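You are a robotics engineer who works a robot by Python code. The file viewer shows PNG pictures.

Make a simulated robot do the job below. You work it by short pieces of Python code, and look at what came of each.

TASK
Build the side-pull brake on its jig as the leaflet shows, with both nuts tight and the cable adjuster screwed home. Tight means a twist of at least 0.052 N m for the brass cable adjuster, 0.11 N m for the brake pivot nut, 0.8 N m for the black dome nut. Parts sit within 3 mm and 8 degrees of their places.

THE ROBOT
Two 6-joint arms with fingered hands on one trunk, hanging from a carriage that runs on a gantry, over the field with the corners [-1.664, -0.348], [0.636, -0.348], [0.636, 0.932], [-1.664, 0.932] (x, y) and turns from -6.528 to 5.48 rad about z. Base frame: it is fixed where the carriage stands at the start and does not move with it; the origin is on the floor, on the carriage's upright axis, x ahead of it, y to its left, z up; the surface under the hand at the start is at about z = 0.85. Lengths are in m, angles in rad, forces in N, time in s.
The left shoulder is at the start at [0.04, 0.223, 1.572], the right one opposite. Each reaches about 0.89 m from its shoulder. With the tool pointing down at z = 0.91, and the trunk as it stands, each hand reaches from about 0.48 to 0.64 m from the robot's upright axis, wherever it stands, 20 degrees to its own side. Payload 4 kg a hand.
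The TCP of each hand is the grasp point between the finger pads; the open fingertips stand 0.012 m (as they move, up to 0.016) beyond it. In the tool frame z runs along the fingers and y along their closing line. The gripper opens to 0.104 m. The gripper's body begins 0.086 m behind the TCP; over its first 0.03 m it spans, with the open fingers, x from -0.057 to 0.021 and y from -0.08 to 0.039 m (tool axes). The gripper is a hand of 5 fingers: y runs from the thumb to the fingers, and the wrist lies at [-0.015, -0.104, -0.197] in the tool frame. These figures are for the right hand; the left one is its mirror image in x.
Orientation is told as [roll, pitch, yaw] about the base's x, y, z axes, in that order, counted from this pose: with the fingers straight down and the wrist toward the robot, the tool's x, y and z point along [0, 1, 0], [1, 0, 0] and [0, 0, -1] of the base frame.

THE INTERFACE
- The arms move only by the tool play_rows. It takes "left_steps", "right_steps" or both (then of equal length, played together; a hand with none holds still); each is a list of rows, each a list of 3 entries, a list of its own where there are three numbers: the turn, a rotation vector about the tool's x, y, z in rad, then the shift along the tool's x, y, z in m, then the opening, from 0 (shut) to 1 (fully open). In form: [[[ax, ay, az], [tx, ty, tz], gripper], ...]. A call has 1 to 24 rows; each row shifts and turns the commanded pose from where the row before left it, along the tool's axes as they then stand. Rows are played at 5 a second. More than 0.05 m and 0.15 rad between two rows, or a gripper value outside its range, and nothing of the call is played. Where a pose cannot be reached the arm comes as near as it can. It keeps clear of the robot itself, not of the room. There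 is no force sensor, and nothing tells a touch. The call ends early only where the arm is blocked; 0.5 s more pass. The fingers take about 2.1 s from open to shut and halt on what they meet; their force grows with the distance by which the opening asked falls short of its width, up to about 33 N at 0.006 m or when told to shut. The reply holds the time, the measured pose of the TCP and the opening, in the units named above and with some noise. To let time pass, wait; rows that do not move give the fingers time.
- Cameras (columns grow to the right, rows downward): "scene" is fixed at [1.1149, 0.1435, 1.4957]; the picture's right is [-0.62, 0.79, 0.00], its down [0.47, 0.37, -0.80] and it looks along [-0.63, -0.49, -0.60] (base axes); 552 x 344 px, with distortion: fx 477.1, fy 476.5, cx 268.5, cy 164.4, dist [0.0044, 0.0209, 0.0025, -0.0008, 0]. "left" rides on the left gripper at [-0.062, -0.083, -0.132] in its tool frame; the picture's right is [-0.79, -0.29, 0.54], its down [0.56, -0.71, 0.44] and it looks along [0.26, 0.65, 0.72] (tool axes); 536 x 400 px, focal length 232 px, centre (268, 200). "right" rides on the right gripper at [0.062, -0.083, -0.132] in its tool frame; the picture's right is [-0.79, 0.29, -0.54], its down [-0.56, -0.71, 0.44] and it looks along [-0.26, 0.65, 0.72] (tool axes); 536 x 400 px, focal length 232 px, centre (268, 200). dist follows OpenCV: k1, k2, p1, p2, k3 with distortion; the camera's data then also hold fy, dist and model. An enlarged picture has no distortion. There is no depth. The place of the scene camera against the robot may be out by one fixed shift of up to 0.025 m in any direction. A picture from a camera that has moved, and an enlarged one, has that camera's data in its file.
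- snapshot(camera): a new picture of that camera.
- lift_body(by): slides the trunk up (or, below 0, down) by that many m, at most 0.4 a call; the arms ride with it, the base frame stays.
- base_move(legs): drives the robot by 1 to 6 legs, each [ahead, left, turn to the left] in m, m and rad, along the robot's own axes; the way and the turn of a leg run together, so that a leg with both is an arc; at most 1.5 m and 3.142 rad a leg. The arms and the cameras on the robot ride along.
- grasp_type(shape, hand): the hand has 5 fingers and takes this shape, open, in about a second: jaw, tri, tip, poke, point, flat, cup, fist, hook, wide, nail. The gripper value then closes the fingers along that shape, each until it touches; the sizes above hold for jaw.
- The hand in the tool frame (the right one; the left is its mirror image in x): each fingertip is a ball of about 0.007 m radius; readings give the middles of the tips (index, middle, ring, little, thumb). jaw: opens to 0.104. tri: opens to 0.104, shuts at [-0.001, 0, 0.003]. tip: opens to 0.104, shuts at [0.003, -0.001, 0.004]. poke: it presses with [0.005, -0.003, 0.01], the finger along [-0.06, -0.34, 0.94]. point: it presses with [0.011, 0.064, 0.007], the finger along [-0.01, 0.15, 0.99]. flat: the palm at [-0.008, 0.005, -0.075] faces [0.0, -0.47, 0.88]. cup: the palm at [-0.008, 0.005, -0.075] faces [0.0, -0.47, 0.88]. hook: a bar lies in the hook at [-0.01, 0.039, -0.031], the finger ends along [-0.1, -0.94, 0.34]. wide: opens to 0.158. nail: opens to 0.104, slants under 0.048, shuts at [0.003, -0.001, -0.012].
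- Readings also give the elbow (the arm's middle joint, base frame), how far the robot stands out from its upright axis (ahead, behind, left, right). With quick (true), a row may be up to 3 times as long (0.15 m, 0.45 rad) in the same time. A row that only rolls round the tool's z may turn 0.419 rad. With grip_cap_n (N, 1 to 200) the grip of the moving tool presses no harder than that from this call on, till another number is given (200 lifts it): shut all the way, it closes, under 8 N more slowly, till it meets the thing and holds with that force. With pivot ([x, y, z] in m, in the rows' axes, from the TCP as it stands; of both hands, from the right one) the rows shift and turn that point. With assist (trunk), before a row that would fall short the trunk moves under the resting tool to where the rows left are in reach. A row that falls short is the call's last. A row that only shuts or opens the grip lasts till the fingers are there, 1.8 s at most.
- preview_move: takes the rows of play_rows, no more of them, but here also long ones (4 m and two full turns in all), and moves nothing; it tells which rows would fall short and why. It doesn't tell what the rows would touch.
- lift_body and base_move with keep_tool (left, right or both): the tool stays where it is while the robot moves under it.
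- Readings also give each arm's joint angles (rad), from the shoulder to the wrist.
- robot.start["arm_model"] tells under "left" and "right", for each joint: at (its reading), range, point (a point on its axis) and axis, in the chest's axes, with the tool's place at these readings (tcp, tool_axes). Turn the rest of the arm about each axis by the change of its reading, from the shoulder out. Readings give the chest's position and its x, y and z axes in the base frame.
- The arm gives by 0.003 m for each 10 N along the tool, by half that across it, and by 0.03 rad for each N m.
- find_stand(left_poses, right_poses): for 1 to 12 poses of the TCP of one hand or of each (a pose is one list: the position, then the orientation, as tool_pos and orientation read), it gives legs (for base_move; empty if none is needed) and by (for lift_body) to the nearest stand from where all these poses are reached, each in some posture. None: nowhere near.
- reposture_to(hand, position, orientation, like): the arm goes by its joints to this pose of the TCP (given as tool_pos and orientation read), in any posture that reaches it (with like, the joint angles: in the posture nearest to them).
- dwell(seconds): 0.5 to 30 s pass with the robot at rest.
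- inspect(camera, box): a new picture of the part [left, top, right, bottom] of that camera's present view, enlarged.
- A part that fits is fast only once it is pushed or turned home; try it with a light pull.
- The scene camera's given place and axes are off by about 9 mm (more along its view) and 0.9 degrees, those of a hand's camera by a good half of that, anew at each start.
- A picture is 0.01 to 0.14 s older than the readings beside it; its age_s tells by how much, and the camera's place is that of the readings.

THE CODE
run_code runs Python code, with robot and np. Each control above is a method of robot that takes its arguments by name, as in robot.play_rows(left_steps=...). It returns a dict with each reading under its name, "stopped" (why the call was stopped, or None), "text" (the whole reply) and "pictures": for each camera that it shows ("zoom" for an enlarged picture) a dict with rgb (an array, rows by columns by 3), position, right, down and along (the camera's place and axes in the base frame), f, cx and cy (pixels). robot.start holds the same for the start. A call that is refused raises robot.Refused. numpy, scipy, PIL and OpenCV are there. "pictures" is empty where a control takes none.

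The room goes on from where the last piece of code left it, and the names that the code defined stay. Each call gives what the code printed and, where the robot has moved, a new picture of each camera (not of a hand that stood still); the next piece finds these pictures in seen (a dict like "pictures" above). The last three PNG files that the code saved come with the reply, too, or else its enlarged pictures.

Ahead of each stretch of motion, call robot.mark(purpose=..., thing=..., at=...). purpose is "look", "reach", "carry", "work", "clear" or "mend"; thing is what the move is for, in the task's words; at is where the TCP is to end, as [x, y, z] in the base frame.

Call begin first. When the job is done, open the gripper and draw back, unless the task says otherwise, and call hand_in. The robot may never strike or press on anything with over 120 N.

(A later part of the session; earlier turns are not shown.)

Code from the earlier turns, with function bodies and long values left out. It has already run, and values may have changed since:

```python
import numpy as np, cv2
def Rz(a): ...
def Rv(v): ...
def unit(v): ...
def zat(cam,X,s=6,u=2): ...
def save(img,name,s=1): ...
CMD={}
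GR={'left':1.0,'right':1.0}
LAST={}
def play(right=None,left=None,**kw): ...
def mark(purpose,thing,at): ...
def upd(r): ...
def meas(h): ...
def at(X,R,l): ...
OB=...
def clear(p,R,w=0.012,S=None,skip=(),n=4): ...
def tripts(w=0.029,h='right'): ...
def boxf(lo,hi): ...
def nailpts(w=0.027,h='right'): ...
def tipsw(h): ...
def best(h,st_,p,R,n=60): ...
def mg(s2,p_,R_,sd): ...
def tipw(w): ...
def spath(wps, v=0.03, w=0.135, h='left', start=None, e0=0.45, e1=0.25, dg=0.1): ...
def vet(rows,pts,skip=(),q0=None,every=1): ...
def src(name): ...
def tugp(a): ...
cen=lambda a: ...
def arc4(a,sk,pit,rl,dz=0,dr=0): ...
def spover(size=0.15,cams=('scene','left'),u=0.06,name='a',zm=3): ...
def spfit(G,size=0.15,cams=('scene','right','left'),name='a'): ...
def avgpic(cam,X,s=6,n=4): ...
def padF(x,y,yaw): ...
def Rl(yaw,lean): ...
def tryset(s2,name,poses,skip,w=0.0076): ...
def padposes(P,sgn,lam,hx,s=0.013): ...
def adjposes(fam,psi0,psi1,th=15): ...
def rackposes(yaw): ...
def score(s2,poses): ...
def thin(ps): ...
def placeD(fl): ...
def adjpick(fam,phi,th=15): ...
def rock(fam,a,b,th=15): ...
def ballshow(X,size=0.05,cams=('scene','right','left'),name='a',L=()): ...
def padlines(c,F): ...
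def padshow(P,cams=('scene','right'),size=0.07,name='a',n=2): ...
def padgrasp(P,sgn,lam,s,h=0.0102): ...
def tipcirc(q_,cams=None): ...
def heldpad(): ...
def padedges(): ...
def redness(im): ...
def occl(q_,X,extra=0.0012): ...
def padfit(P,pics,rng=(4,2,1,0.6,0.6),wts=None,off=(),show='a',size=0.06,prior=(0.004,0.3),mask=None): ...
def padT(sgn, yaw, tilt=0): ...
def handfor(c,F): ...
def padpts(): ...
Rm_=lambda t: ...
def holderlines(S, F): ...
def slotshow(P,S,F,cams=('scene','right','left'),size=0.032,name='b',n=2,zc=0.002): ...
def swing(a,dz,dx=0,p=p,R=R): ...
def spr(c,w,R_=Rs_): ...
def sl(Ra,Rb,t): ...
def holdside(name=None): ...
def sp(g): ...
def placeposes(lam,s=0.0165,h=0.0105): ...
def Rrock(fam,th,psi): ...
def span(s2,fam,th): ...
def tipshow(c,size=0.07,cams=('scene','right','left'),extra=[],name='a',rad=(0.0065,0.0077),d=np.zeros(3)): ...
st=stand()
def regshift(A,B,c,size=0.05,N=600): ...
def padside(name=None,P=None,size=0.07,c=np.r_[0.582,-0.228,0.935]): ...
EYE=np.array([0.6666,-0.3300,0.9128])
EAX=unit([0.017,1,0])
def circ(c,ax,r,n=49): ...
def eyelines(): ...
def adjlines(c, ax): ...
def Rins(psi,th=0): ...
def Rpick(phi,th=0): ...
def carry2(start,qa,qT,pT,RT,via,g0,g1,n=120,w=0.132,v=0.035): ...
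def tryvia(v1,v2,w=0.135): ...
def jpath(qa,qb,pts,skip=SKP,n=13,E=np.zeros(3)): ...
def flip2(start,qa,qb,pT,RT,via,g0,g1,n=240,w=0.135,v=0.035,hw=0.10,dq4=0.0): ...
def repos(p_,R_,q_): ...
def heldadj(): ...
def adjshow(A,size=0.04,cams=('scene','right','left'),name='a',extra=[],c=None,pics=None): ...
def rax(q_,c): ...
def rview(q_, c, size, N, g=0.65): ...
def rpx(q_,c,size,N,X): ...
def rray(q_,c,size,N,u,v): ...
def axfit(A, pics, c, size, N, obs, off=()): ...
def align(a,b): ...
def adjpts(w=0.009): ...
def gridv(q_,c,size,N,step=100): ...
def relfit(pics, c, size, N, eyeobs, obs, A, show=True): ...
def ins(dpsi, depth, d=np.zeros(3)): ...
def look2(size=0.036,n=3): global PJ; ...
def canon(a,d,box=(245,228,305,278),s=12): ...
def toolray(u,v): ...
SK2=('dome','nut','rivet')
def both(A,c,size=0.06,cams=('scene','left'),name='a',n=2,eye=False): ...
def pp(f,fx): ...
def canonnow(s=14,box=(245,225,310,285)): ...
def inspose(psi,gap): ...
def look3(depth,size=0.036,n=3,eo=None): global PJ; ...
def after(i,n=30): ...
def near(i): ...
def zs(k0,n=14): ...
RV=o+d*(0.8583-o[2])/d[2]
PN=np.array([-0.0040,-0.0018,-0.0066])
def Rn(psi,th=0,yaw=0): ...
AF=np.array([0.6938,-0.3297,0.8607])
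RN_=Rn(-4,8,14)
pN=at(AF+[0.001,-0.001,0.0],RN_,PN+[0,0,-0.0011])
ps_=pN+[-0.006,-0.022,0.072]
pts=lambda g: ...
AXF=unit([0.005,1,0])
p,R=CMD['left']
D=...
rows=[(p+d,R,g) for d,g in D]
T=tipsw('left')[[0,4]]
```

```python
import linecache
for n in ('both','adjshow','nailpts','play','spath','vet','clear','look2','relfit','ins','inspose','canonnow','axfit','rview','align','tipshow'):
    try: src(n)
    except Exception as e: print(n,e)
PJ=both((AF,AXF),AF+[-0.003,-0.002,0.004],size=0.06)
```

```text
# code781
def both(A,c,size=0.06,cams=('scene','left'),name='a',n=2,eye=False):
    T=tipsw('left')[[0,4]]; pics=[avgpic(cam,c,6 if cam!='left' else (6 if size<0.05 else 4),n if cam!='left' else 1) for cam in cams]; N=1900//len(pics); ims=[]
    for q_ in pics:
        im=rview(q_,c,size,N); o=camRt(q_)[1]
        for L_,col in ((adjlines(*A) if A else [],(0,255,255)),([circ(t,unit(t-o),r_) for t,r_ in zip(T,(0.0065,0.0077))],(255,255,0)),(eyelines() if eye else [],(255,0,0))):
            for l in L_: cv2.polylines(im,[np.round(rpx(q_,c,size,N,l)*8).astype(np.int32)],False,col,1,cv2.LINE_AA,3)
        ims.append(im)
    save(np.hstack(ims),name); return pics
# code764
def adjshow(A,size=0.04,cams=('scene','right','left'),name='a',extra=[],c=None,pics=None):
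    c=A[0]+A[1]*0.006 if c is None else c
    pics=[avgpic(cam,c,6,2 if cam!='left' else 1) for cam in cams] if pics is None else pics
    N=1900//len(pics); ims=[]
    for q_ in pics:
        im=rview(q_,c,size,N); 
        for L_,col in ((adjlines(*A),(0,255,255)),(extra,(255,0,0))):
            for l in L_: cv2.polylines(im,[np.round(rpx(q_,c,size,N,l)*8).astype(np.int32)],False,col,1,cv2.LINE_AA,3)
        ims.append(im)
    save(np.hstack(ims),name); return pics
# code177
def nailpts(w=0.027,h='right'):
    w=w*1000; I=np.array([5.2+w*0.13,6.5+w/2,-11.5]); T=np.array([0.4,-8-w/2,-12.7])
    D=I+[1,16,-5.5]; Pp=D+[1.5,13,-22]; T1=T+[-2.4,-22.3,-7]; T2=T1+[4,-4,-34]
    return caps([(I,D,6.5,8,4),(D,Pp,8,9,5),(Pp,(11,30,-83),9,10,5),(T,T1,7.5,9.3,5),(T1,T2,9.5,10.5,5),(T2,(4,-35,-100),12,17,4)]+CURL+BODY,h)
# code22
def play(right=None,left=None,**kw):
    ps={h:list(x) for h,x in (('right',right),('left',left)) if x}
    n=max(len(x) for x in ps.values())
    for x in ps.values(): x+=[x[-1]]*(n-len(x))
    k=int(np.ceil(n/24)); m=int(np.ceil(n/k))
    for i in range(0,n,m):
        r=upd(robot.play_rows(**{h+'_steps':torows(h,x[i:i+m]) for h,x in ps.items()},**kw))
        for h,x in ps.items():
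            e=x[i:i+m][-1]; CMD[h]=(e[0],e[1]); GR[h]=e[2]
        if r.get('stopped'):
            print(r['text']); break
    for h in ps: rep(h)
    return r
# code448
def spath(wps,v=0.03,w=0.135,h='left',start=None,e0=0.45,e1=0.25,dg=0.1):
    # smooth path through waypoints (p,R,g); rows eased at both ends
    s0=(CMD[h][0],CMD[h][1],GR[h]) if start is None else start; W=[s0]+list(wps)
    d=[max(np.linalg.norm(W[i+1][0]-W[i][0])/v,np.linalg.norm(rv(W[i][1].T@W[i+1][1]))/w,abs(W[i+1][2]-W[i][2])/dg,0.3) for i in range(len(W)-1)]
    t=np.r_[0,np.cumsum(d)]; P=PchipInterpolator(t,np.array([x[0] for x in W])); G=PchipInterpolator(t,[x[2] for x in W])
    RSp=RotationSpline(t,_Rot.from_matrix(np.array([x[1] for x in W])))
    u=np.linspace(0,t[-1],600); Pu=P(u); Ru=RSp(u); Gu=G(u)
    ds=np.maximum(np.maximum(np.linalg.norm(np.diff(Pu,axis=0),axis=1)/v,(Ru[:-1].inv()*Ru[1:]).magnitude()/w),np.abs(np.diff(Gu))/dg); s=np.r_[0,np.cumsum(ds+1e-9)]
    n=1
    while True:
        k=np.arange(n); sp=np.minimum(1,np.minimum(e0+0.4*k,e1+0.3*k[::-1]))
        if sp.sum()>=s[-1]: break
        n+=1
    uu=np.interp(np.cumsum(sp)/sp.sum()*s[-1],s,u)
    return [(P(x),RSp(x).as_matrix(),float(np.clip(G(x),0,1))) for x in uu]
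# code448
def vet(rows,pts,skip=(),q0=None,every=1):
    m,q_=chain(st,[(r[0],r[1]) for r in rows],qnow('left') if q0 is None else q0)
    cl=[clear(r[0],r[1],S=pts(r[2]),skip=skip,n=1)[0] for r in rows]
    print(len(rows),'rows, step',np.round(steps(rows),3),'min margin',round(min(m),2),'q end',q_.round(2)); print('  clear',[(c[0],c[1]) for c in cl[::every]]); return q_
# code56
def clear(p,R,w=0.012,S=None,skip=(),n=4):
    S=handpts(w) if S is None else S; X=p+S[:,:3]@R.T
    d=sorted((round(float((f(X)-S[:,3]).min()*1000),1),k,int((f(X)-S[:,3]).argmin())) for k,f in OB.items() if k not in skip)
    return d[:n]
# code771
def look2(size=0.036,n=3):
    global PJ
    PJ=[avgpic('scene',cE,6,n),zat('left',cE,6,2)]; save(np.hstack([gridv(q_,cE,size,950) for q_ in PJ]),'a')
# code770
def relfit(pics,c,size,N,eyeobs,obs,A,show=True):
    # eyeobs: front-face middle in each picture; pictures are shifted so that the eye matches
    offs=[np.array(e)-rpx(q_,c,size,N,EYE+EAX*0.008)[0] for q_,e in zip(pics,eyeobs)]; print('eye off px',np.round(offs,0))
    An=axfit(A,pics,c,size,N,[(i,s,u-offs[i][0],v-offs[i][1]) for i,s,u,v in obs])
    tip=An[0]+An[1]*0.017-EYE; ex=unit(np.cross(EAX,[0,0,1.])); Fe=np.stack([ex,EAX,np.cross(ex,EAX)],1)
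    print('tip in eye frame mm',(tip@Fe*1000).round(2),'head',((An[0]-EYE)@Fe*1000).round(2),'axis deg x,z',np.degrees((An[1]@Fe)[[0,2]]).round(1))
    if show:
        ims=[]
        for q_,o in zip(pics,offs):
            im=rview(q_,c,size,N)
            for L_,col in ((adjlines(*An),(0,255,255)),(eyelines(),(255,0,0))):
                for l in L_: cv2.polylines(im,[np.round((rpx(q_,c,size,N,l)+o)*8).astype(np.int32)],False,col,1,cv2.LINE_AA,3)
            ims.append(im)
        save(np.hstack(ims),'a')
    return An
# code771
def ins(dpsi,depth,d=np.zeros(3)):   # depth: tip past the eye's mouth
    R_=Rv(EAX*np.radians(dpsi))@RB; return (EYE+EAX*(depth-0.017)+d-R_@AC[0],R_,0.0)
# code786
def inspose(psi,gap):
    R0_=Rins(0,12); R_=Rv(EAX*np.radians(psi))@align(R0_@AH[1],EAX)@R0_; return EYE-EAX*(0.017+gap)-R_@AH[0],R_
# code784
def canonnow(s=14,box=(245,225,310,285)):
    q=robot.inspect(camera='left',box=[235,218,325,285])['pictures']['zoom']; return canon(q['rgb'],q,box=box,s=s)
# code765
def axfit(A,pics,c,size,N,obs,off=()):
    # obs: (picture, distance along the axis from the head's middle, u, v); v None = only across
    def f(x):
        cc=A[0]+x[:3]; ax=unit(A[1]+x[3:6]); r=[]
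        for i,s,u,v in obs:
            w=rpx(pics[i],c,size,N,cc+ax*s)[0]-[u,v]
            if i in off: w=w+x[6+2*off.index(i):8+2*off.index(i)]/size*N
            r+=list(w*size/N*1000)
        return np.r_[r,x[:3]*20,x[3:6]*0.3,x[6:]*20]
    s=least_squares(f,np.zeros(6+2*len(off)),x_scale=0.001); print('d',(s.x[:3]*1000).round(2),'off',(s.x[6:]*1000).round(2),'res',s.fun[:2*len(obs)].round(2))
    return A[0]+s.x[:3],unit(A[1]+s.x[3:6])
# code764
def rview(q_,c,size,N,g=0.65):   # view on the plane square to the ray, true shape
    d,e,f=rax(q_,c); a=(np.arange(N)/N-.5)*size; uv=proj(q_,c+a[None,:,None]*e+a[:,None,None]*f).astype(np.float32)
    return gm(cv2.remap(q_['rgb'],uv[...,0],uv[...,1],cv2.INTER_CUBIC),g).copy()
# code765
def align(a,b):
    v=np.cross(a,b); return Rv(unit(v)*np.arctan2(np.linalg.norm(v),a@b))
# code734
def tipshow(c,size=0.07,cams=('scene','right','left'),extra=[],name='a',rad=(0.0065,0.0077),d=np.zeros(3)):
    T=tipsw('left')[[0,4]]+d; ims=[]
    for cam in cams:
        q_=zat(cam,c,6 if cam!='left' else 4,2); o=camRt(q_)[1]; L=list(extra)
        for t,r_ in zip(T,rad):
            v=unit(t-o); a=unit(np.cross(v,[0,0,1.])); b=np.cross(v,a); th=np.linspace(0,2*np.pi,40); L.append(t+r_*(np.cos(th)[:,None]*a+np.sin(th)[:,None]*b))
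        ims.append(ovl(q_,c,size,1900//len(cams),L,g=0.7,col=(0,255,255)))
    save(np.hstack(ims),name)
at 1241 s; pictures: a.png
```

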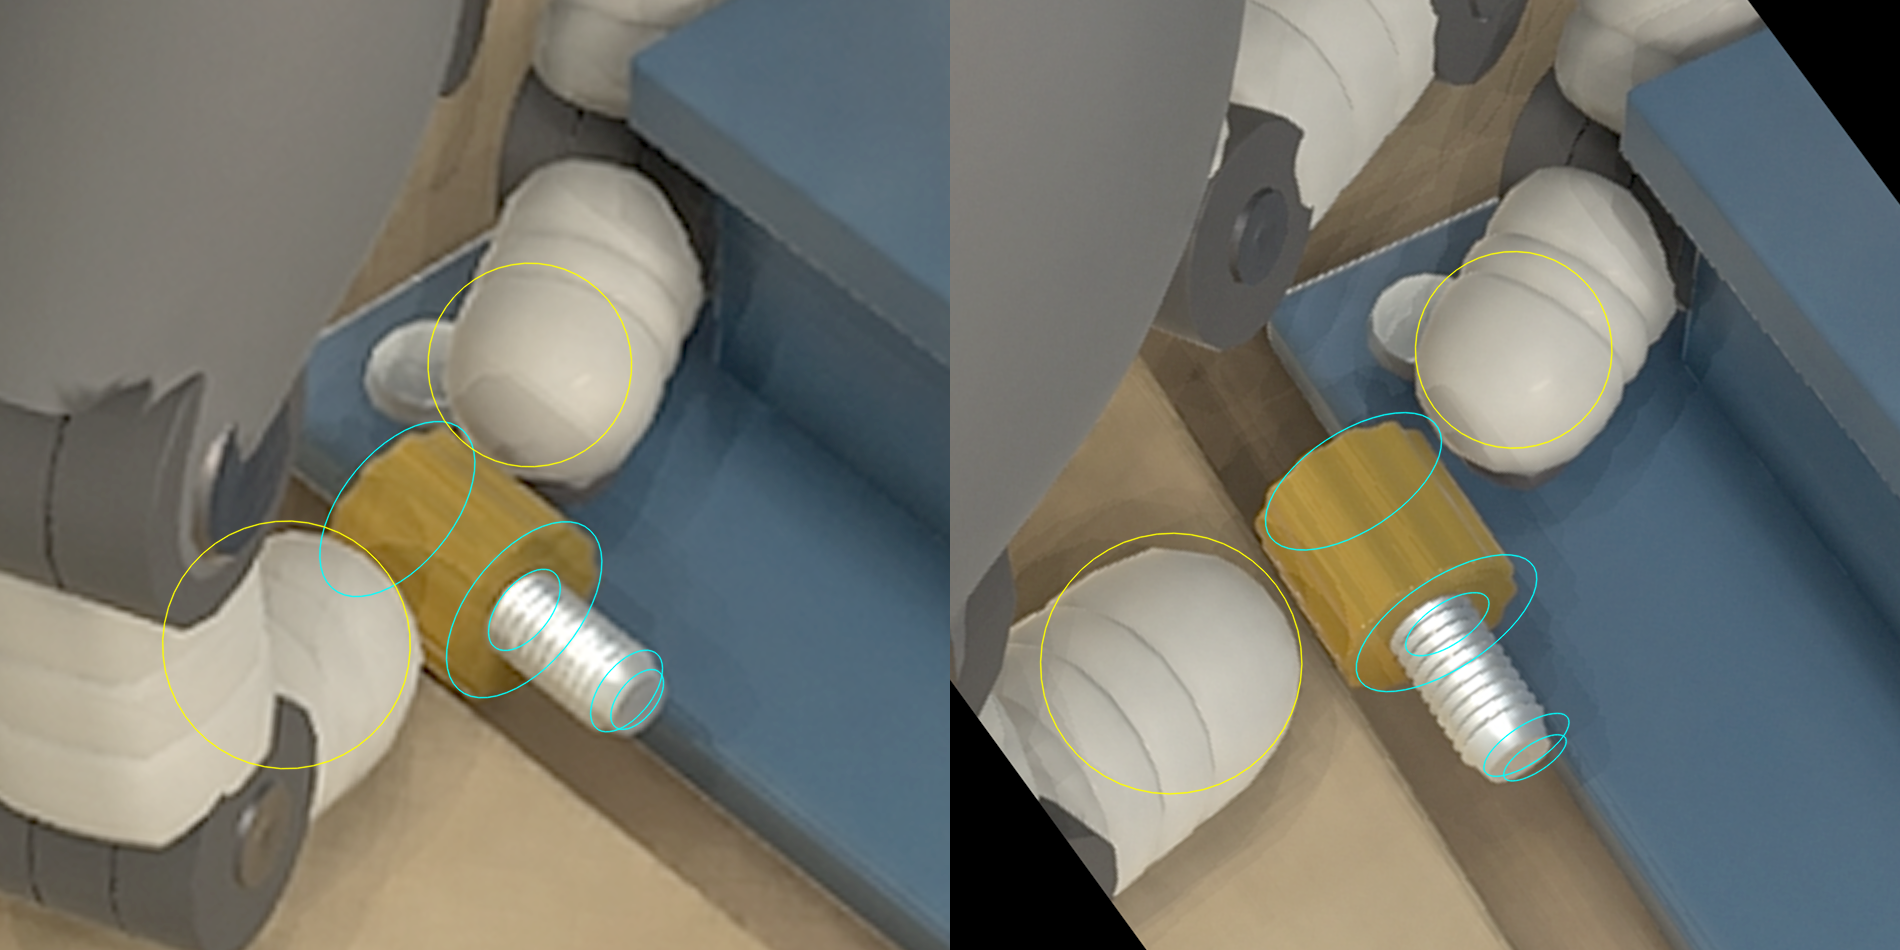

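```python
p,R=CMD['left']; print(p, meas('left'), GR)
pm,Rm=meas('left')
for dyaw in (0,-3,-6):
  for dy in (0,0.001,0.002):
    for w in (0.0177,0.012):
        c0=AF.copy(); Rr=Rz(np.radians(dyaw)); p_=c0+Rr@(pm-c0)+[0,dy,0]; R_=Rr@Rm
        print(dyaw,dy,w,clear(p_,R_,S=nailpts(w,'left'),skip=SK2+('boards','base','table'),n=3))
print(SK2, list(OB))
print(np.array(LAST['left_fingertips']))
```

```text
[ 0.6973 -0.3347  0.8519] (array([ 0.697 , -0.3342,  0.8521]), array([[ 0.5261, -0.8504, -0.0108],
       [-0.8413, -0.5222,  0.1398],
       [-0.1245, -0.0645, -0.9901]])) {'left': 0.17, 'right': 0.28}
0 0 0.0177 [(0.5, 'rails', 2), (1.0, 'plate', 5), (1.0, 'rails2', 2)]
0 0 0.012 [(0.2, 'plate', 5), (1.1, 'rails', 3), (1.5, 'rails2', 3)]
0 0.001 0.0177 [(-0.4, 'rails', 2), (0.1, 'plate', 5), (0.1, 'rails2', 2)]
0 0.001 0.012 [(-0.7, 'plate', 5), (0.1, 'rails', 3), (0.6, 'rails2', 3)]
0 0.002 0.0177 [(-1.2, 'rails', 2), (-0.8, 'plate', 5), (-0.7, 'rails2', 2)]
0 0.002 0.012 [(-1.6, 'plate', 5), (-0.8, 'rails', 3), (-0.4, 'rails2', 3)]
-3 0 0.0177 [(-0.9, 'rails', 2), (-0.5, 'plate', 5), (-0.4, 'rails2', 2)]
-3 0 0.012 [(-1.2, 'plate', 5), (-0.3, 'rails', 3), (0.1, 'rails2', 3)]
-3 0.001 0.0177 [(-1.8, 'rails', 2), (-1.3, 'plate', 5), (-1.3, 'rails2', 2)]
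-3 0.001 0.012 [(-2.0, 'plate', 5), (-1.3, 'rails', 3), (-0.9, 'rails2', 3)]
-3 0.002 0.0177 [(-2.6, 'rails', 2), (-2.2, 'plate', 5), (-2.1, 'rails2', 2)]
-3 0.002 0.012 [(-2.8, 'plate', 5), (-2.3, 'rails', 3), (-1.9, 'rails2', 3)]
-6 0 0.0177 [(-2.3, 'rails', 2), (-1.9, 'plate', 5), (-1.8, 'rails2', 2)]
-6 0 0.012 [(-2.4, 'plate', 5), (-1.7, 'rails', 3), (-1.4, 'rails2', 3)]
-6 0.001 0.0177 [(-3.2, 'rails', 2), (-2.7, 'plate', 5), (-2.7, 'rails2', 2)]
-6 0.001 0.012 [(-3.2, 'plate', 5), (-2.7, 'rails', 3), (-2.4, 'rails2', 3)]
-6 0.002 0.0177 [(-4.0, 'rails', 2), (-3.5, 'plate', 6), (-3.4, 'rails2', 2)]
-6 0.002 0.012 [(-4.1, 'plate', 6), (-3.7, 'rails', 3), (-3.4, 'rails2', 3)]
('dome', 'nut', 'rivet') ['pinA', 'pinB', 'pinC', 'pinD', 'postL', 'postR', 'boss', 'plate', 'base', 'rails', 'block', 'table', 'boards', 'leaflet', 'silver', 'bolt', 'peg1', 'peg2', 'peg3', 'peg4', 'peg5', 'dome', 'stopR', 'stopL', 'holderR', 'darkarm', 'rivet', 'sp1', 'sp2', 'sp3', 'sp4', 'sp5', 'sp6', 'holderL', 'pad1', 'pad2', 'blk1', 'blk2', 'tube1', 'tube2', 'discpeg', 'spanner', 'dometop', 'eye', 'rails2']
[[-0.0066  0.0157 -0.0112]
 [ 0.0091 -0.0048 -0.0471]
 [ 0.0259 -0.0076 -0.0548]
 [ 0.0417 -0.0103 -0.0623]
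 [-0.0009 -0.017  -0.0134]]
at 1241 s; pictures: none, as the robot has not moved
```

```python
p,R=CMD['left']
mark('mend','brass cable adjuster, picked up again with the nails',p)
r=play(left=[(p,R,0.0)],grip_cap_n=4); print(np.array(LAST['left_fingertips'])[[0,4]]); T=tipsw('left')[[0,4]]; print((T-AF)*1000)
PJ=both((AF,AXF),AF+[-0.003,-0.002,0.004],size=0.06)
```

```text
left t=1242.5 pos [ 0.6968 -0.3349  0.8518] rpy [  -7.2    3.7 -148.4] w 0.0131 err mm [-0.6 -0.2 -0. ] deg [-0.07  0.15 -0.15] q [-0.09  0.68  1.26  1.3  -0.96 -0.99] zc 1.4729
[[-0.0072  0.0149 -0.0119]
 [-0.0006 -0.0096 -0.0127]]
[[-13.3788  -8.6022   2.8241]
 [ 10.9353  -1.4721   4.3839]]
at 1242 s; pictures: scene, left, a.png
```

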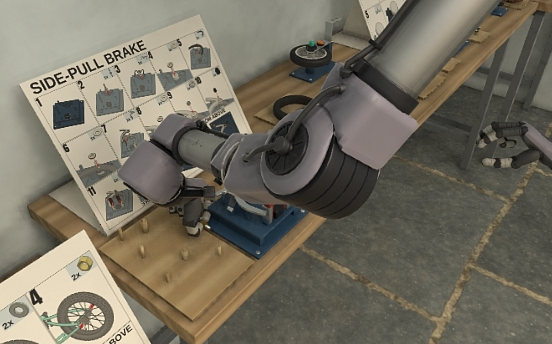

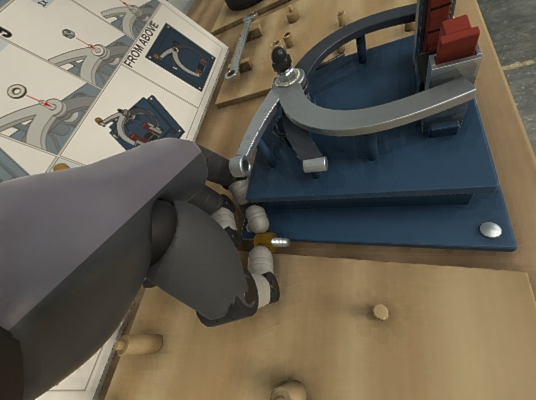

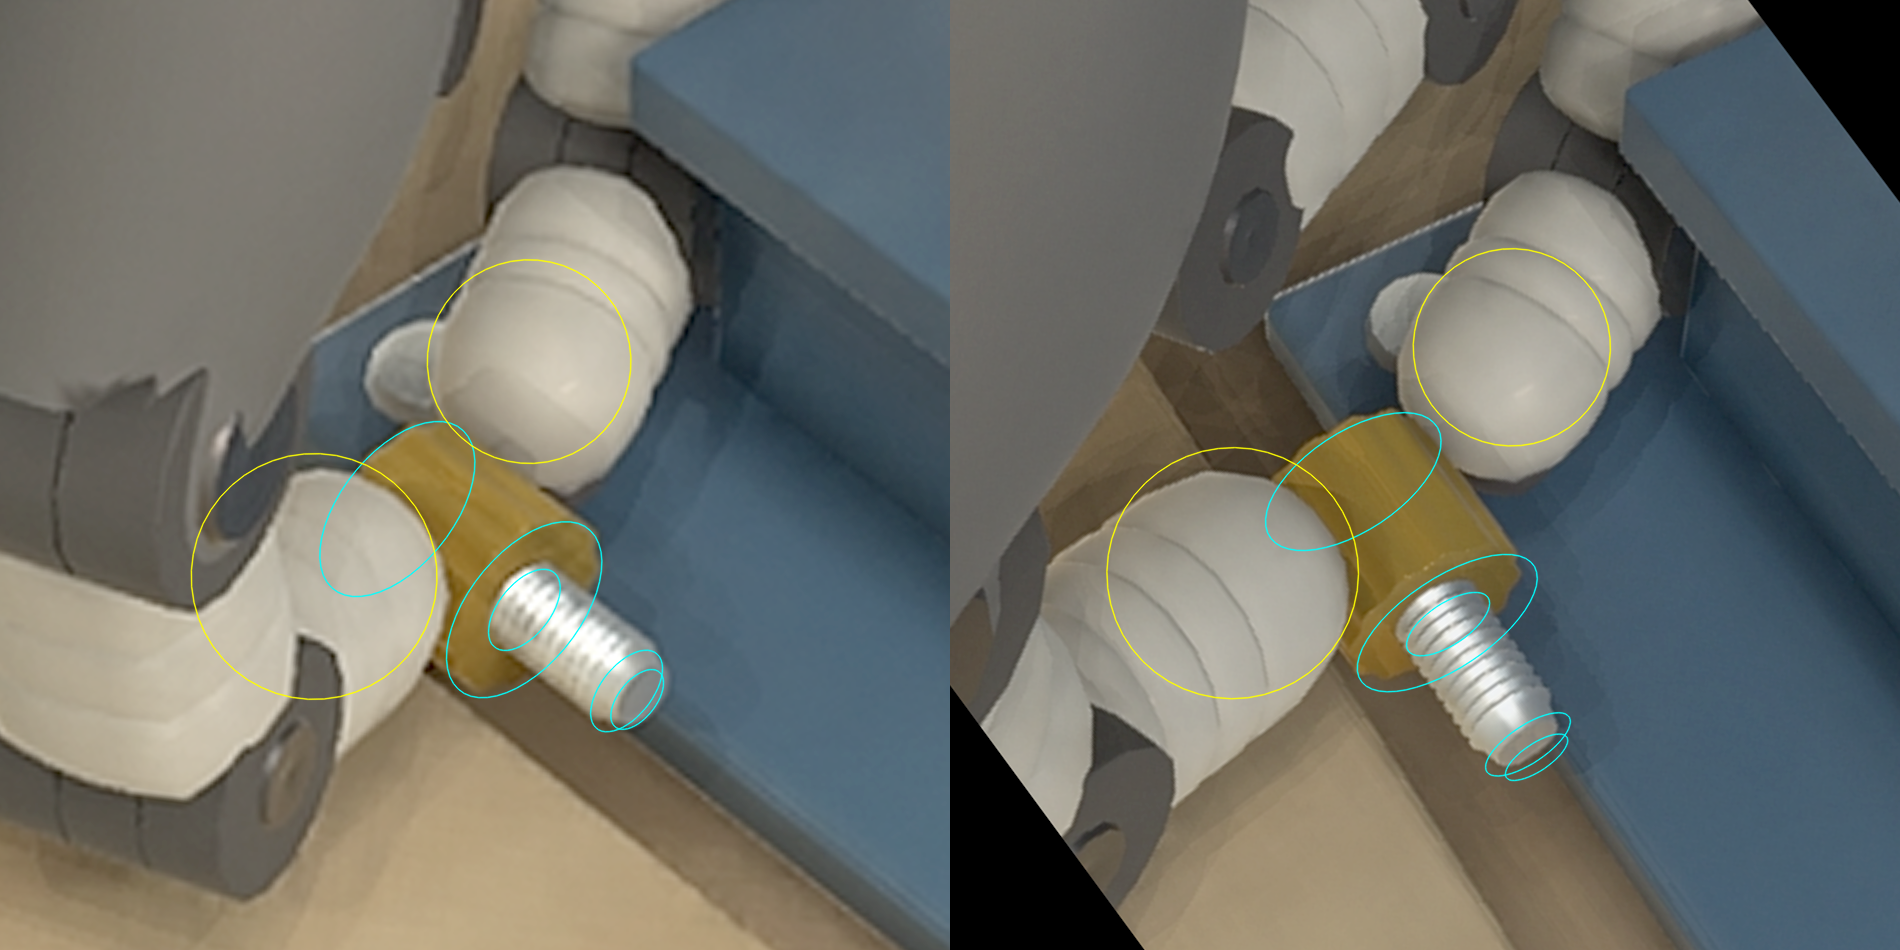

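```python
p,R=CMD['left']; c0=AF+[0,-0.001,0]
def rot_about(p,R,c,Rr): return c+Rr@(p-c),Rr@R
wps=[]
for d,yw in (([0,-0.008,0.0006],0),([0,-0.016,0.002],-3),([0,-0.019,0.004],-5)):
    p_,R_=rot_about(p,R,c0,Rz(np.radians(yw))); wps.append((p_+d,R_,0.0))
rows=spath(wps,v=0.006); vet(rows,lambda g:nailpts(0.012,'left'),skip=SK2+('boards','base','table'))
mark('mend','brass cable adjuster, drawn out of the gutter',wps[-1][0])
r=play(left=rows); print(np.array(LAST['left_fingertips'])[[0,4]]); T=tipsw('left')[[0,4]]; print((T-AF)*1000)
A1=(c0+[0,-0.019,0.004],Rz(np.radians(-5))@AXF)
PJ=both(A1,A1[0]+[-0.003,-0.002,0.002],size=0.06)
```

```text
6 rows, step [0.005 0.033] min margin 0.84 q end [ 0.02  0.66  1.16  1.3  -1.06 -1.11]
  clear [(3.0, 'plate'), (7.0, 'plate'), (10.2, 'plate'), (12.7, 'plate'), (13.8, 'plate'), (14.1, 'plate')]
left t=1244.1 pos [ 0.6957 -0.3518  0.8562] rpy [  -7.3    3.7 -153.4] w 0.0104 err mm [-1.3  2.2  0.3] deg [ 0.01  0.27 -0.15] q [ 0.02  0.67  1.16  1.31 -1.06 -1.11] zc 1.4728
[[-0.0072  0.0121 -0.0123]
 [-0.0004 -0.0096 -0.0136]]
[[-12.1547 -22.8869   7.8056]
 [ 10.2816 -19.3995   9.6145]]
at 1244 s; pictures: scene, left, a.png
```

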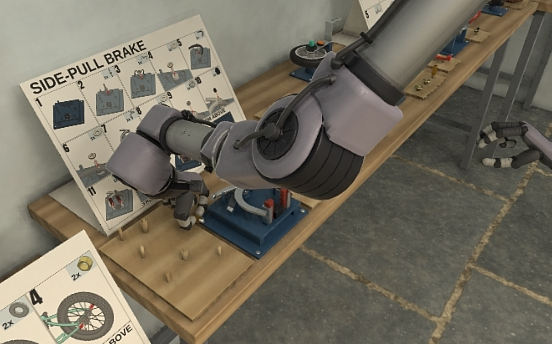

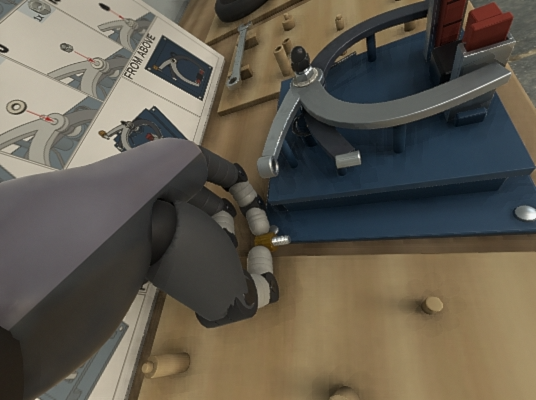

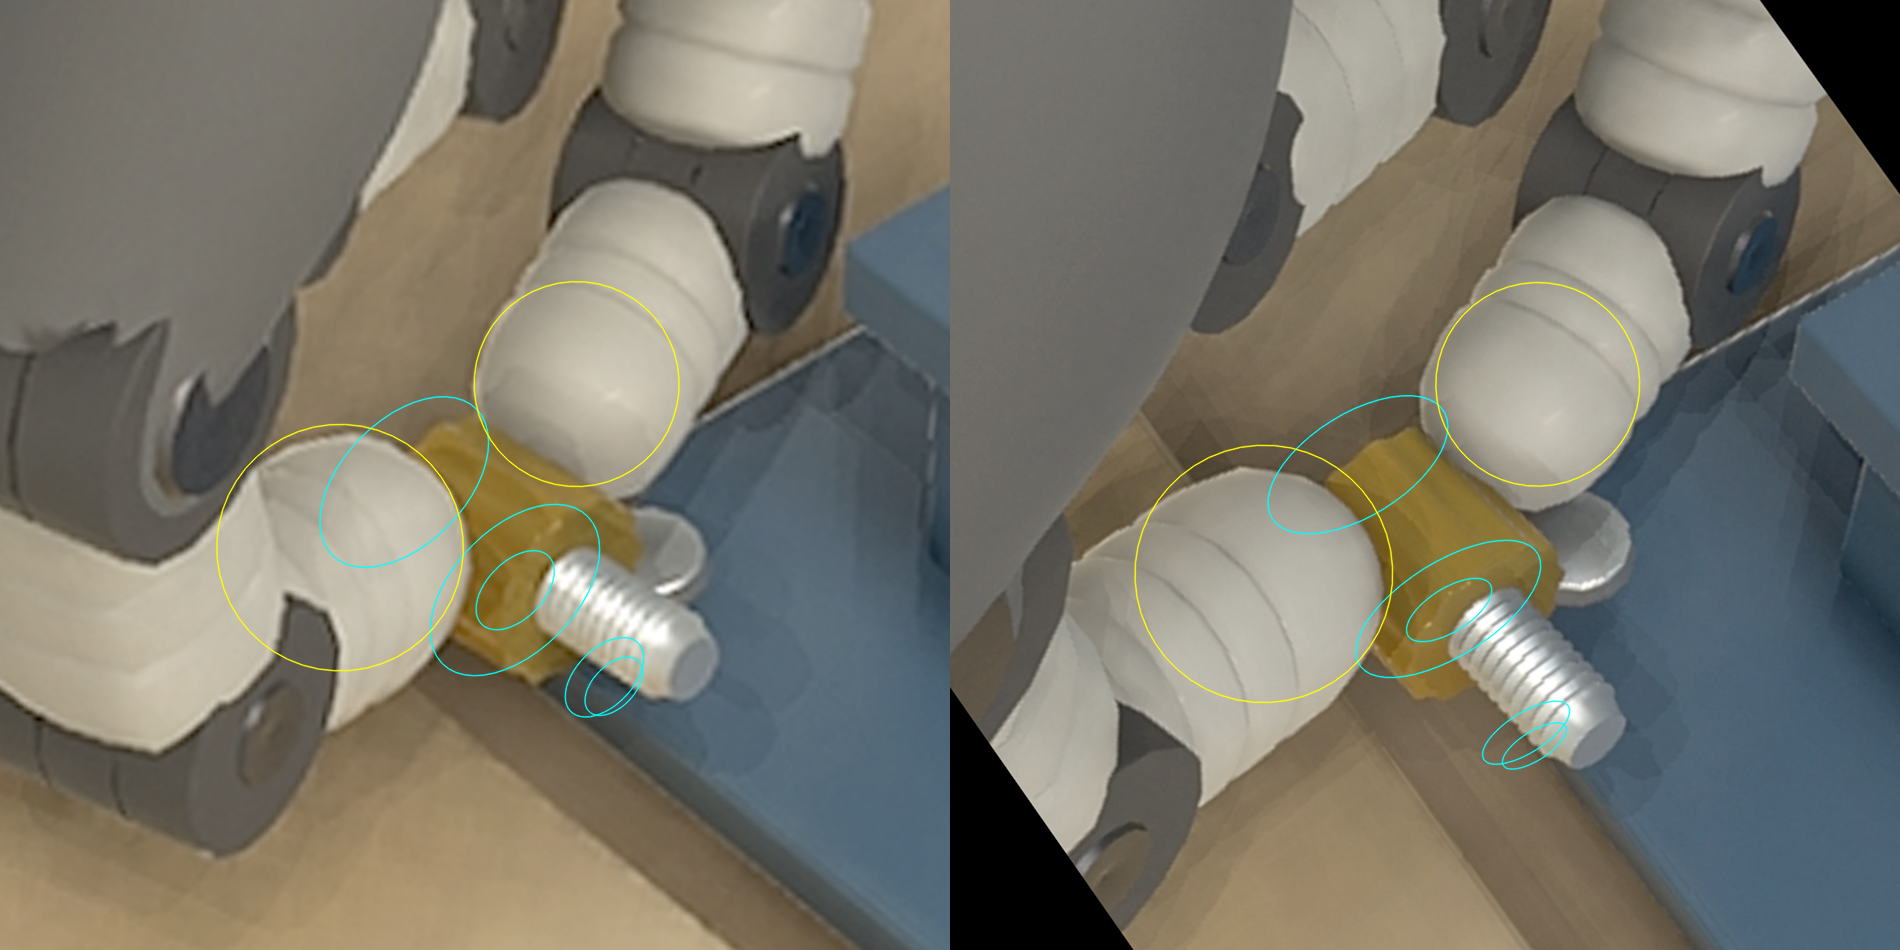

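```python
ims=[canonnow(9)]; 
for k in range(3):
    upd(robot.dwell(seconds=2.5)); print(LAST['time'] if 'time' in LAST else '',np.array(LAST['left_fingertips'])[[0,4]].ravel(),LAST.get('left_opening')); ims.append(canonnow(9))
save(np.vstack([np.hstack(ims[:2]),np.hstack(ims[2:])]),'b')
```

```text
[-0.0072  0.0121 -0.0123 -0.0004 -0.0096 -0.0136] None
 [-0.0072  0.0121 -0.0123 -0.0004 -0.0096 -0.0136] None
 [-0.0072  0.0121 -0.0123 -0.0004 -0.0096 -0.0136] None
at 1252 s; pictures: scene, b.png
```

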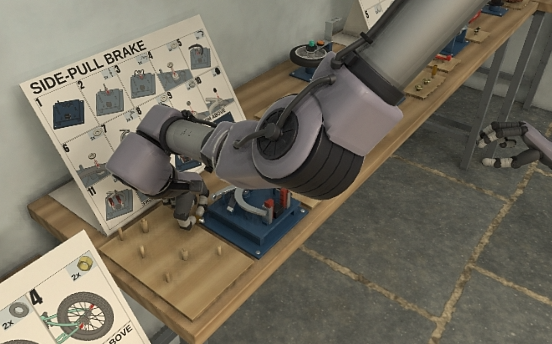

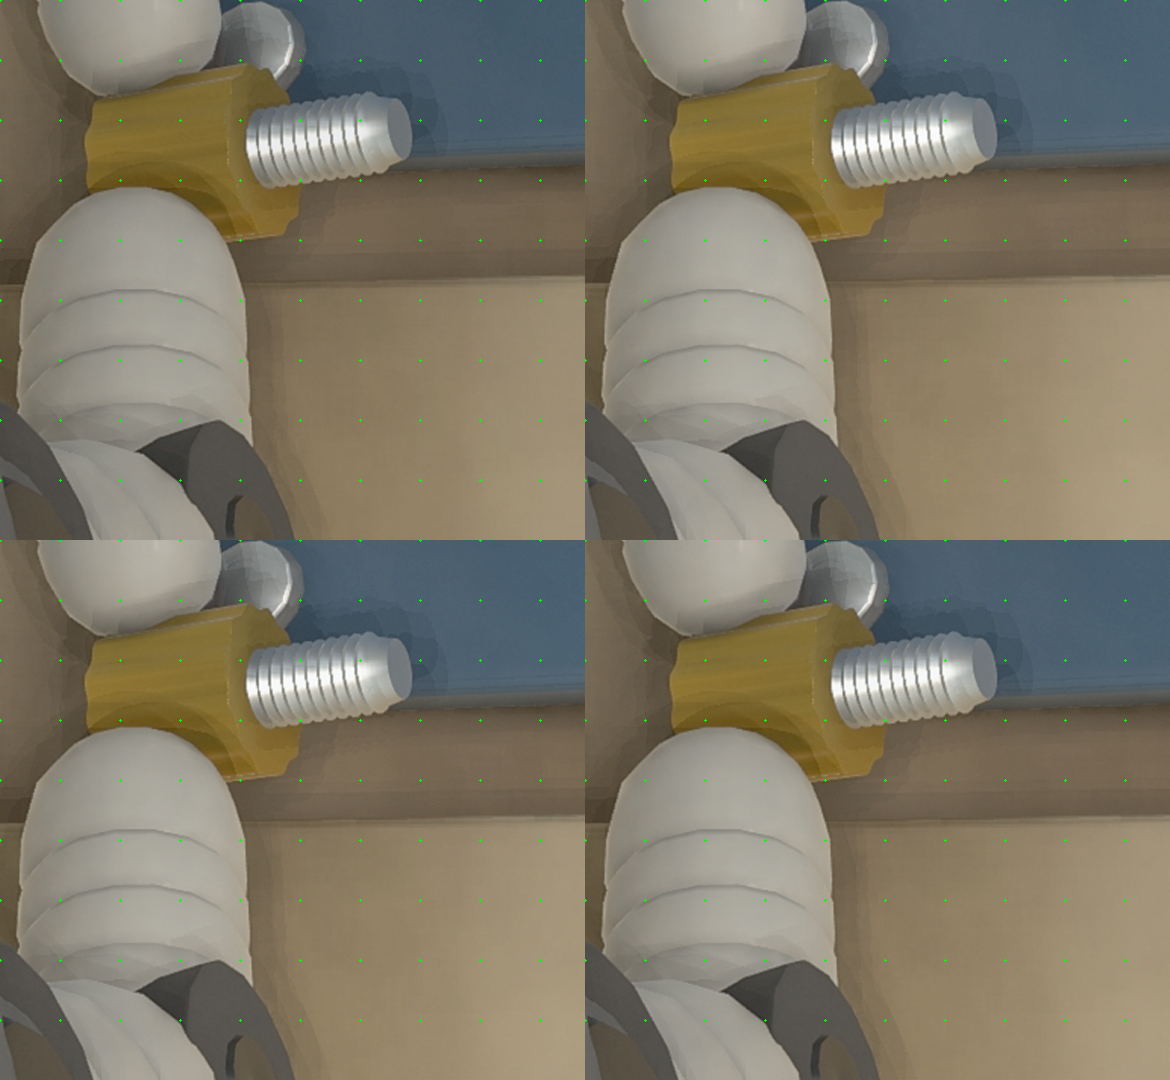

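```python
cf=A1[0]+[0,0.003,0]; PJ=[avgpic('scene',cf,6,3),zat('left',cf,6,2)]; save(np.hstack([gridv(q_,cf,0.04,950) for q_ in PJ]),'a'); print(RV,[rpx(q_,cf,0.04,950,RV)[0] for q_ in PJ])
```

```text
[ 0.6816 -0.3461  0.8583] [array([702.0332, 465.1646]), array([710.7165, 430.1975])]
at 1252 s; pictures: a.png
```

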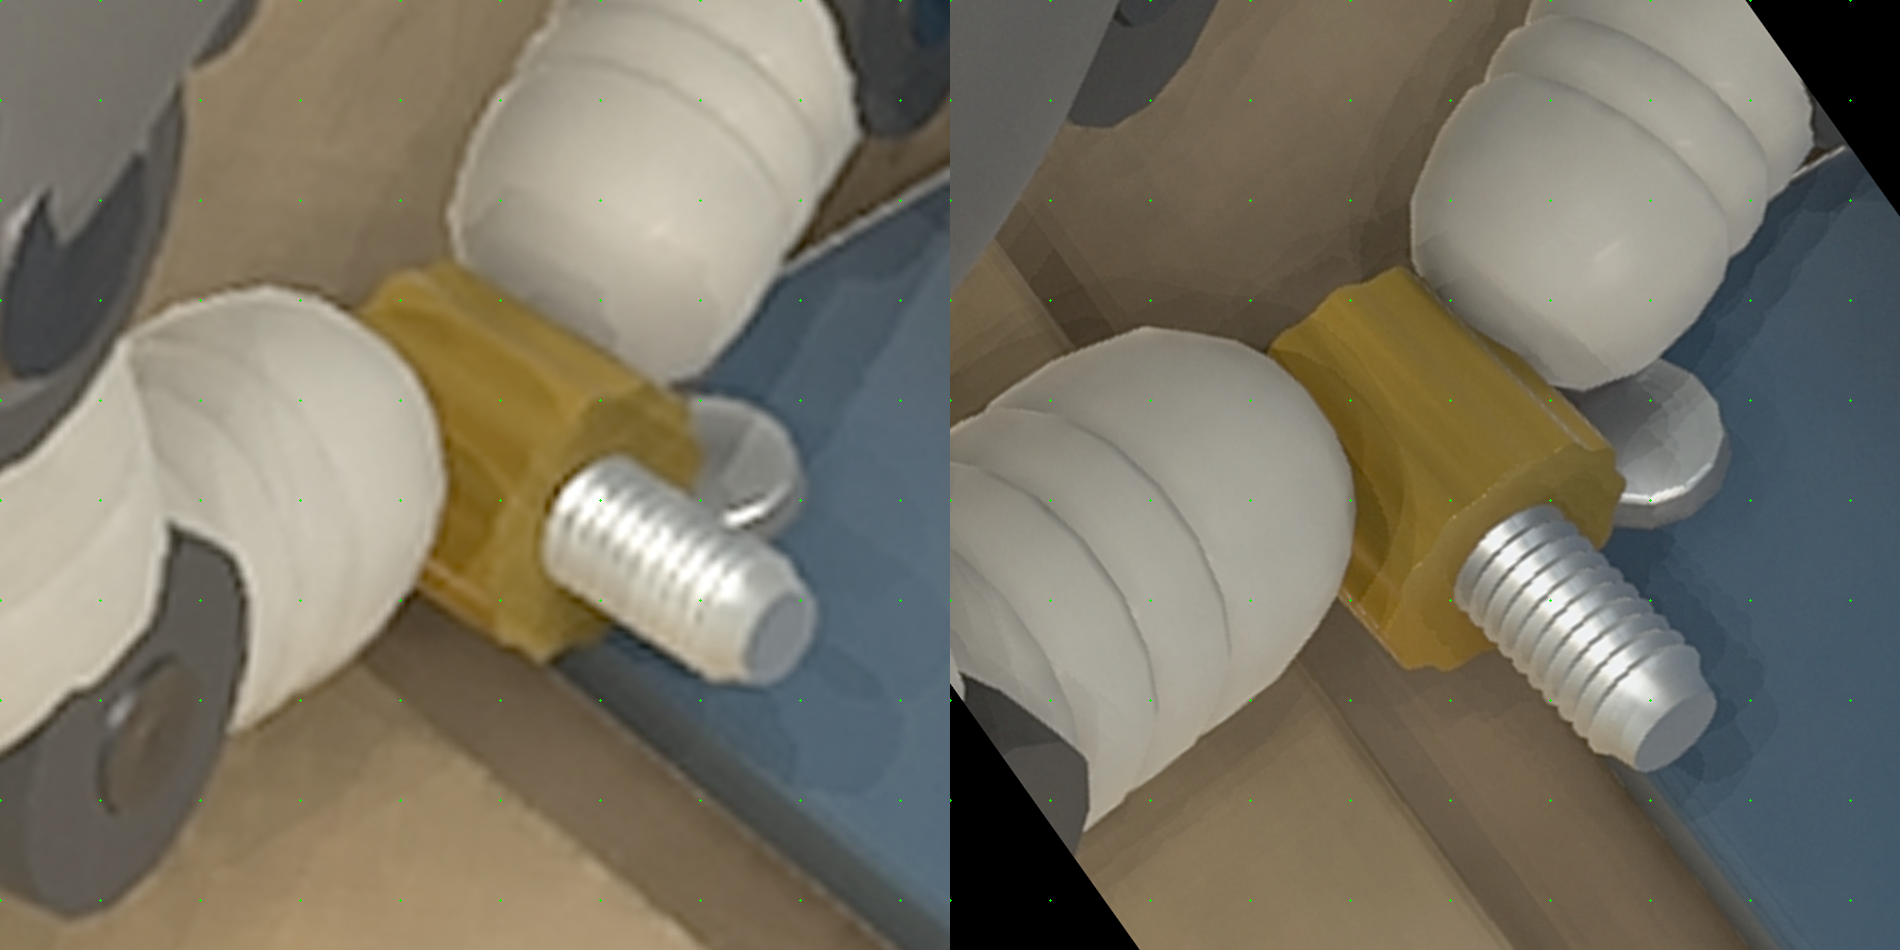

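```python
pm,Rm=meas('left')
offs=[np.array([728,463])-rpx(PJ[0],cf,0.04,950,RV)[0],np.array([700,432])-rpx(PJ[1],cf,0.04,950,RV)[0]]; print(offs)
for use in (0,1):
    o0,o1=(offs if use else (np.zeros(2),np.zeros(2)))
    A2=axfit((at(pm,Rm,-PN) if False else pm+Rm@PN,Rm@(Rn(0).T@np.array([0,1.,0]))),PJ,cf,0.04,950,[(0,0.0061,590-o0[0],520-o0[1]),(0,0.0172,780-o0[0],637-o0[1]),(1,0.0061,565-o1[0],556-o1[1]),(1,0.0172,725-o1[0],733-o1[1])])
    print(A2, 'in tool',(Rm.T@(A2[0]-pm)*1000).round(1),(Rm.T@A2[1]).round(3),'nominal',Rn(0).T@np.array([0,1.,0]))
adjshow(A2,size=0.04,pics=PJ,c=cf)
```

```text
[array([25.9668, -2.1646]), array([-10.7165,   1.8025])]
d [-2.24  1.58  2.13] off [] res [-0.32  0.03 -0.65 -0.05  0.28 -0.02  0.64  0.14]
(array([ 0.6933, -0.3467,  0.8654]), array([-0.0471,  0.9947,  0.091 ])) in tool [-6.7 -0.6 -8.5] [-0.912 -0.408  0.051] nominal [-0.9537 -0.3007  0.    ]
d [-2.36  0.93  1.42] off [] res [ 0.45  0.07  0.13 -0.01 -0.44 -0.11 -0.12 -0.01]
(array([ 0.6932, -0.3473,  0.8647]), array([-0.0496,  0.9948,  0.0884])) in tool [-6.1 -0.2 -7.9] [-0.913 -0.406  0.053] nominal [-0.9537 -0.3007  0.    ]
at 1252 s; pictures: a.png
```

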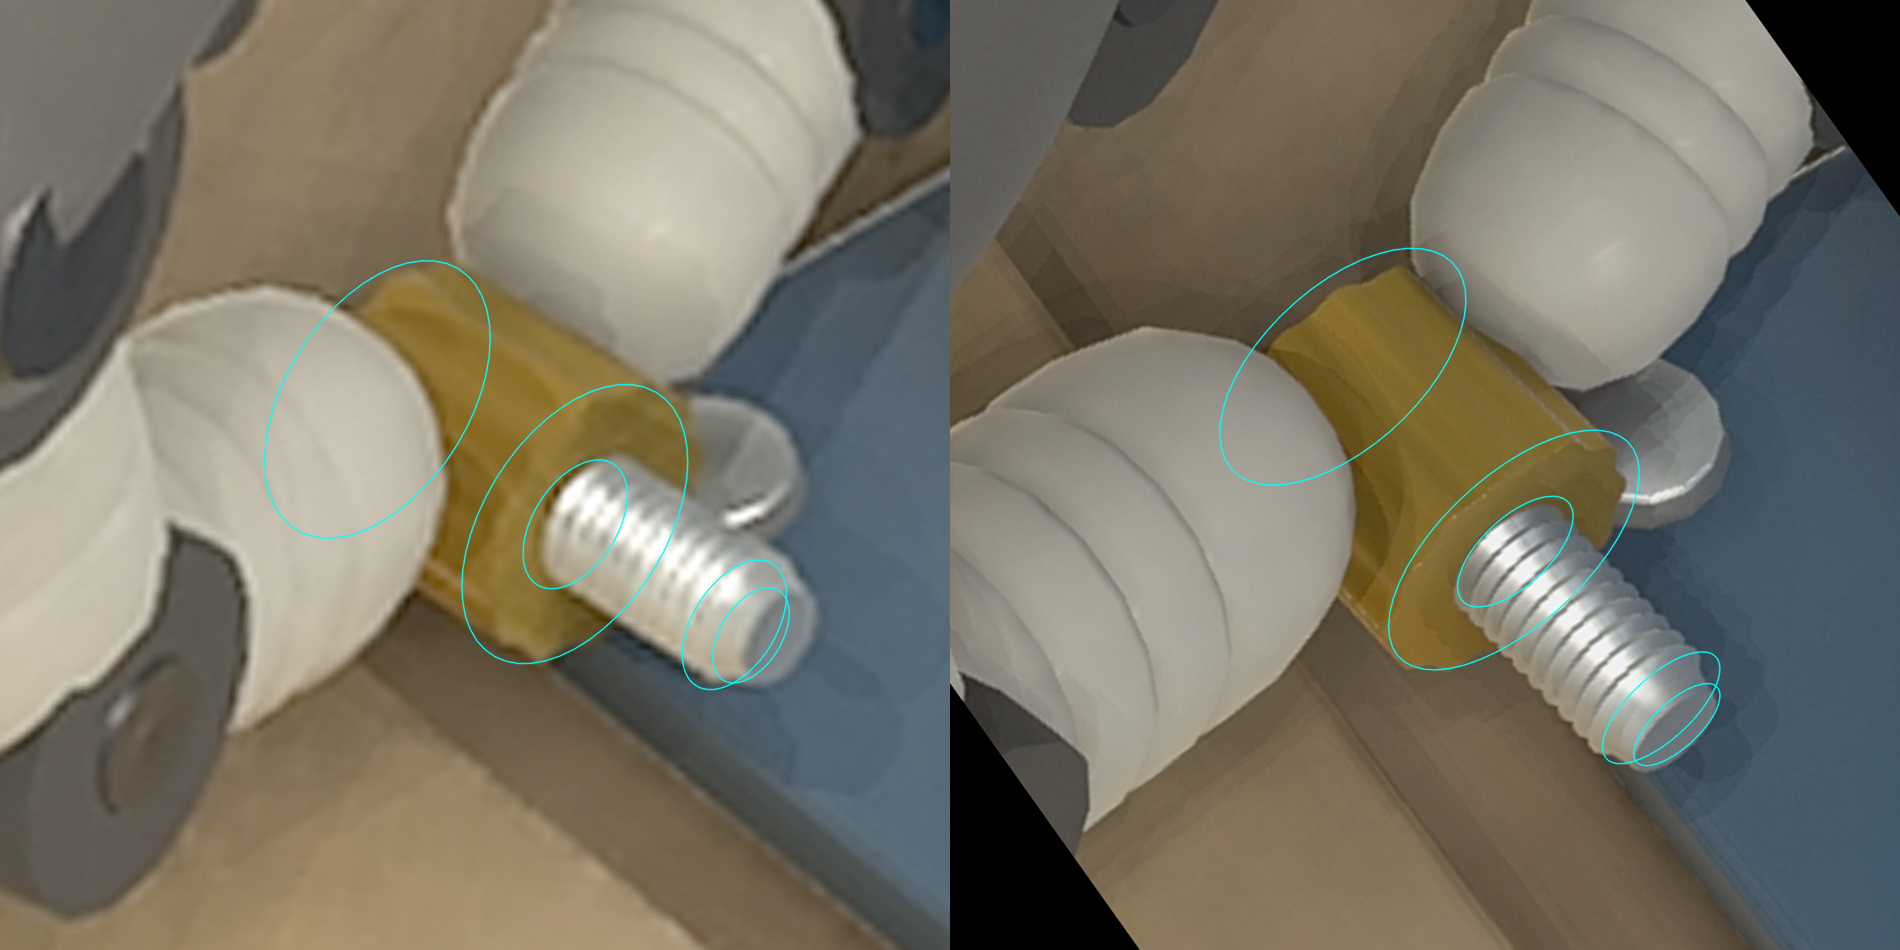

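```python
AC=(Rm.T@(A2[0]-pm),Rm.T@A2[1])
R00=align(A2[1],EAX)@Rm
# psi 0: fingers' plane upright
zt=R00[:,2]; a0=np.degrees(np.arctan2(-zt[0],-zt[2])); print('psi now',a0, R00.round(2))
RB0=Rv(EAX*np.radians(-a0))@R00; print(RB0.round(2))
def insn(psi,depth,d=np.zeros(3)):
    R_=Rv(EAX*np.radians(psi))@RB0; return (EYE+EAX*(depth-0.017)+d-R_@AC[0],R_,0.0)
q=np.array([0.17,0.22,1.3,-0.1,-1.55,-0.9]); 
for psi in range(-100,51,10):
    p_,R_,_=insn(psi,0.003); a,q1=mg(st,p_,R_,q); q=q1 if a>-1 else q; c=clear(p_,R_,S=nailpts(0.010,'left'),skip=SK2,n=2); print(psi,round(float(a),2),q.round(2),c)
```

```text
psi now -0.28393626953982326 [[ 0.39 -0.92  0.  ]
 [-0.92 -0.39  0.05]
 [-0.05 -0.03 -1.  ]]
[[ 0.39 -0.92  0.  ]
 [-0.92 -0.39  0.05]
 [-0.05 -0.02 -1.  ]]
-100 0.07 [ 0.44  0.02  0.37 -1.11 -1.42 -0.35] [(-1.0, 'plate', 67), (4.6, 'base', 13)]
-90 0.21 [ 0.31  0.04  0.73 -0.95 -1.41 -0.53] [(5.0, 'plate', 13), (8.6, 'eye', 14)]
-80 0.23 [ 0.23  0.06  0.96 -0.76 -1.41 -0.65] [(7.9, 'plate', 3), (9.0, 'eye', 14)]
-70 0.27 [ 0.18  0.1   1.15 -0.56 -1.42 -0.73] [(9.0, 'plate', 3), (9.1, 'eye', 14)]
-60 0.33 [ 0.13  0.16  1.3  -0.34 -1.43 -0.78] [(9.0, 'eye', 14), (10.9, 'plate', 3)]
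-50 0.41 [ 0.08  0.24  1.43 -0.1  -1.44 -0.79] [(8.6, 'eye', 14), (10.9, 'silver', 14)]
-40 0.51 [ 0.03  0.34  1.52  0.16 -1.41 -0.77] [(8.2, 'eye', 14), (10.5, 'silver', 14)]
-30 0.62 [-0.02  0.45  1.57  0.43 -1.34 -0.75] [(8.0, 'eye', 14), (10.1, 'silver', 14)]
-20 0.74 [-0.08  0.56  1.59  0.7  -1.22 -0.75] [(8.0, 'eye', 14), (9.9, 'silver', 14)]
-10 0.84 [-0.12  0.66  1.56  0.98 -1.09 -0.82] [(8.3, 'eye', 14), (9.8, 'silver', 14)]
0 0.91 [-0.13  0.74  1.48  1.29 -1.   -0.97] [(8.7, 'eye', 14), (9.8, 'silver', 14)]
10 0.95 [-0.11  0.78  1.35  1.61 -0.99 -1.19] [(9.0, 'eye', 14), (10.0, 'silver', 14)]
20 0.84 [-0.03  0.78  1.14  1.88 -1.08 -1.42] [(9.1, 'eye', 14), (10.1, 'silver', 14)]
30 0.54 [ 0.1   0.75  0.84  2.05 -1.27 -1.63] [(9.0, 'eye', 14), (10.0, 'silver', 14)]
40 -1.0 [ 0.1   0.75  0.84  2.05 -1.27 -1.63] [(8.6, 'eye', 14), (9.8, 'silver', 14)]
50 -1.0 [ 0.1   0.75  0.84  2.05 -1.27 -1.63] [(8.2, 'eye', 14), (9.8, 'silver', 14)]
at 1252 s; pictures: none, as the robot has not moved
```

```python
def hp(c,psi):
    R_=Rv(EAX*np.radians(psi))@RB0; return (np.array(c)-R_@AC[0],R_,0.0)
def adjS():
    return np.array([np.r_[AC[0]+AC[1]*s,r_] for s,r_ in ((-0.002,0.0063),(0.002,0.0063),(0.009,0.003),(0.012,0.003),(0.0145,0.003))])
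wps=[hp([0.6925,-0.3515,0.882],-6),hp([0.684,-0.3565,0.905],-38),insn(-80,-0.008,np.array([0.0005,0,0.001]))]
rows=spath(wps,v=0.012,w=0.12); vet(rows,lambda g:np.vstack([nailpts(0.010,'left'),adjS()]),skip=SK2)
mark('carry','brass cable adjuster',wps[-1][0])
r=play(left=rows); print(np.array(LAST['left_fingertips'])[[0,4]]); look2()
```

```text
15 rows, step [0.01  0.115] min margin 0.24 q end [ 0.27  0.07  0.92 -0.76 -1.39 -0.65]
  clear [(7.1, 'boards'), (12.0, 'plate'), (13.5, 'plate'), (16.2, 'plate'), (18.3, 'eye'), (16.1, 'eye'), (14.3, 'eye'), (12.6, 'eye'), (11.2, 'eye'), (9.8, 'eye'), (8.6, 'eye'), (7.9, 'eye'), (7.5, 'eye'), (7.2, 'eye'), (7.0, 'eye')]
left t=1255.0 pos [ 0.6721 -0.3587  0.9139] rpy [  65.9   64.7 -110.1] w 0.0096 err mm [-3.   1.6 -0.7] deg [ 0.13  0.02 -0.15] q [ 0.27  0.07  0.92 -0.76 -1.39 -0.65] zc 1.4728
[[-0.0072  0.0121 -0.0123]
 [-0.0016 -0.0105 -0.0134]]
at 1255 s; pictures: scene, left, a.png
```

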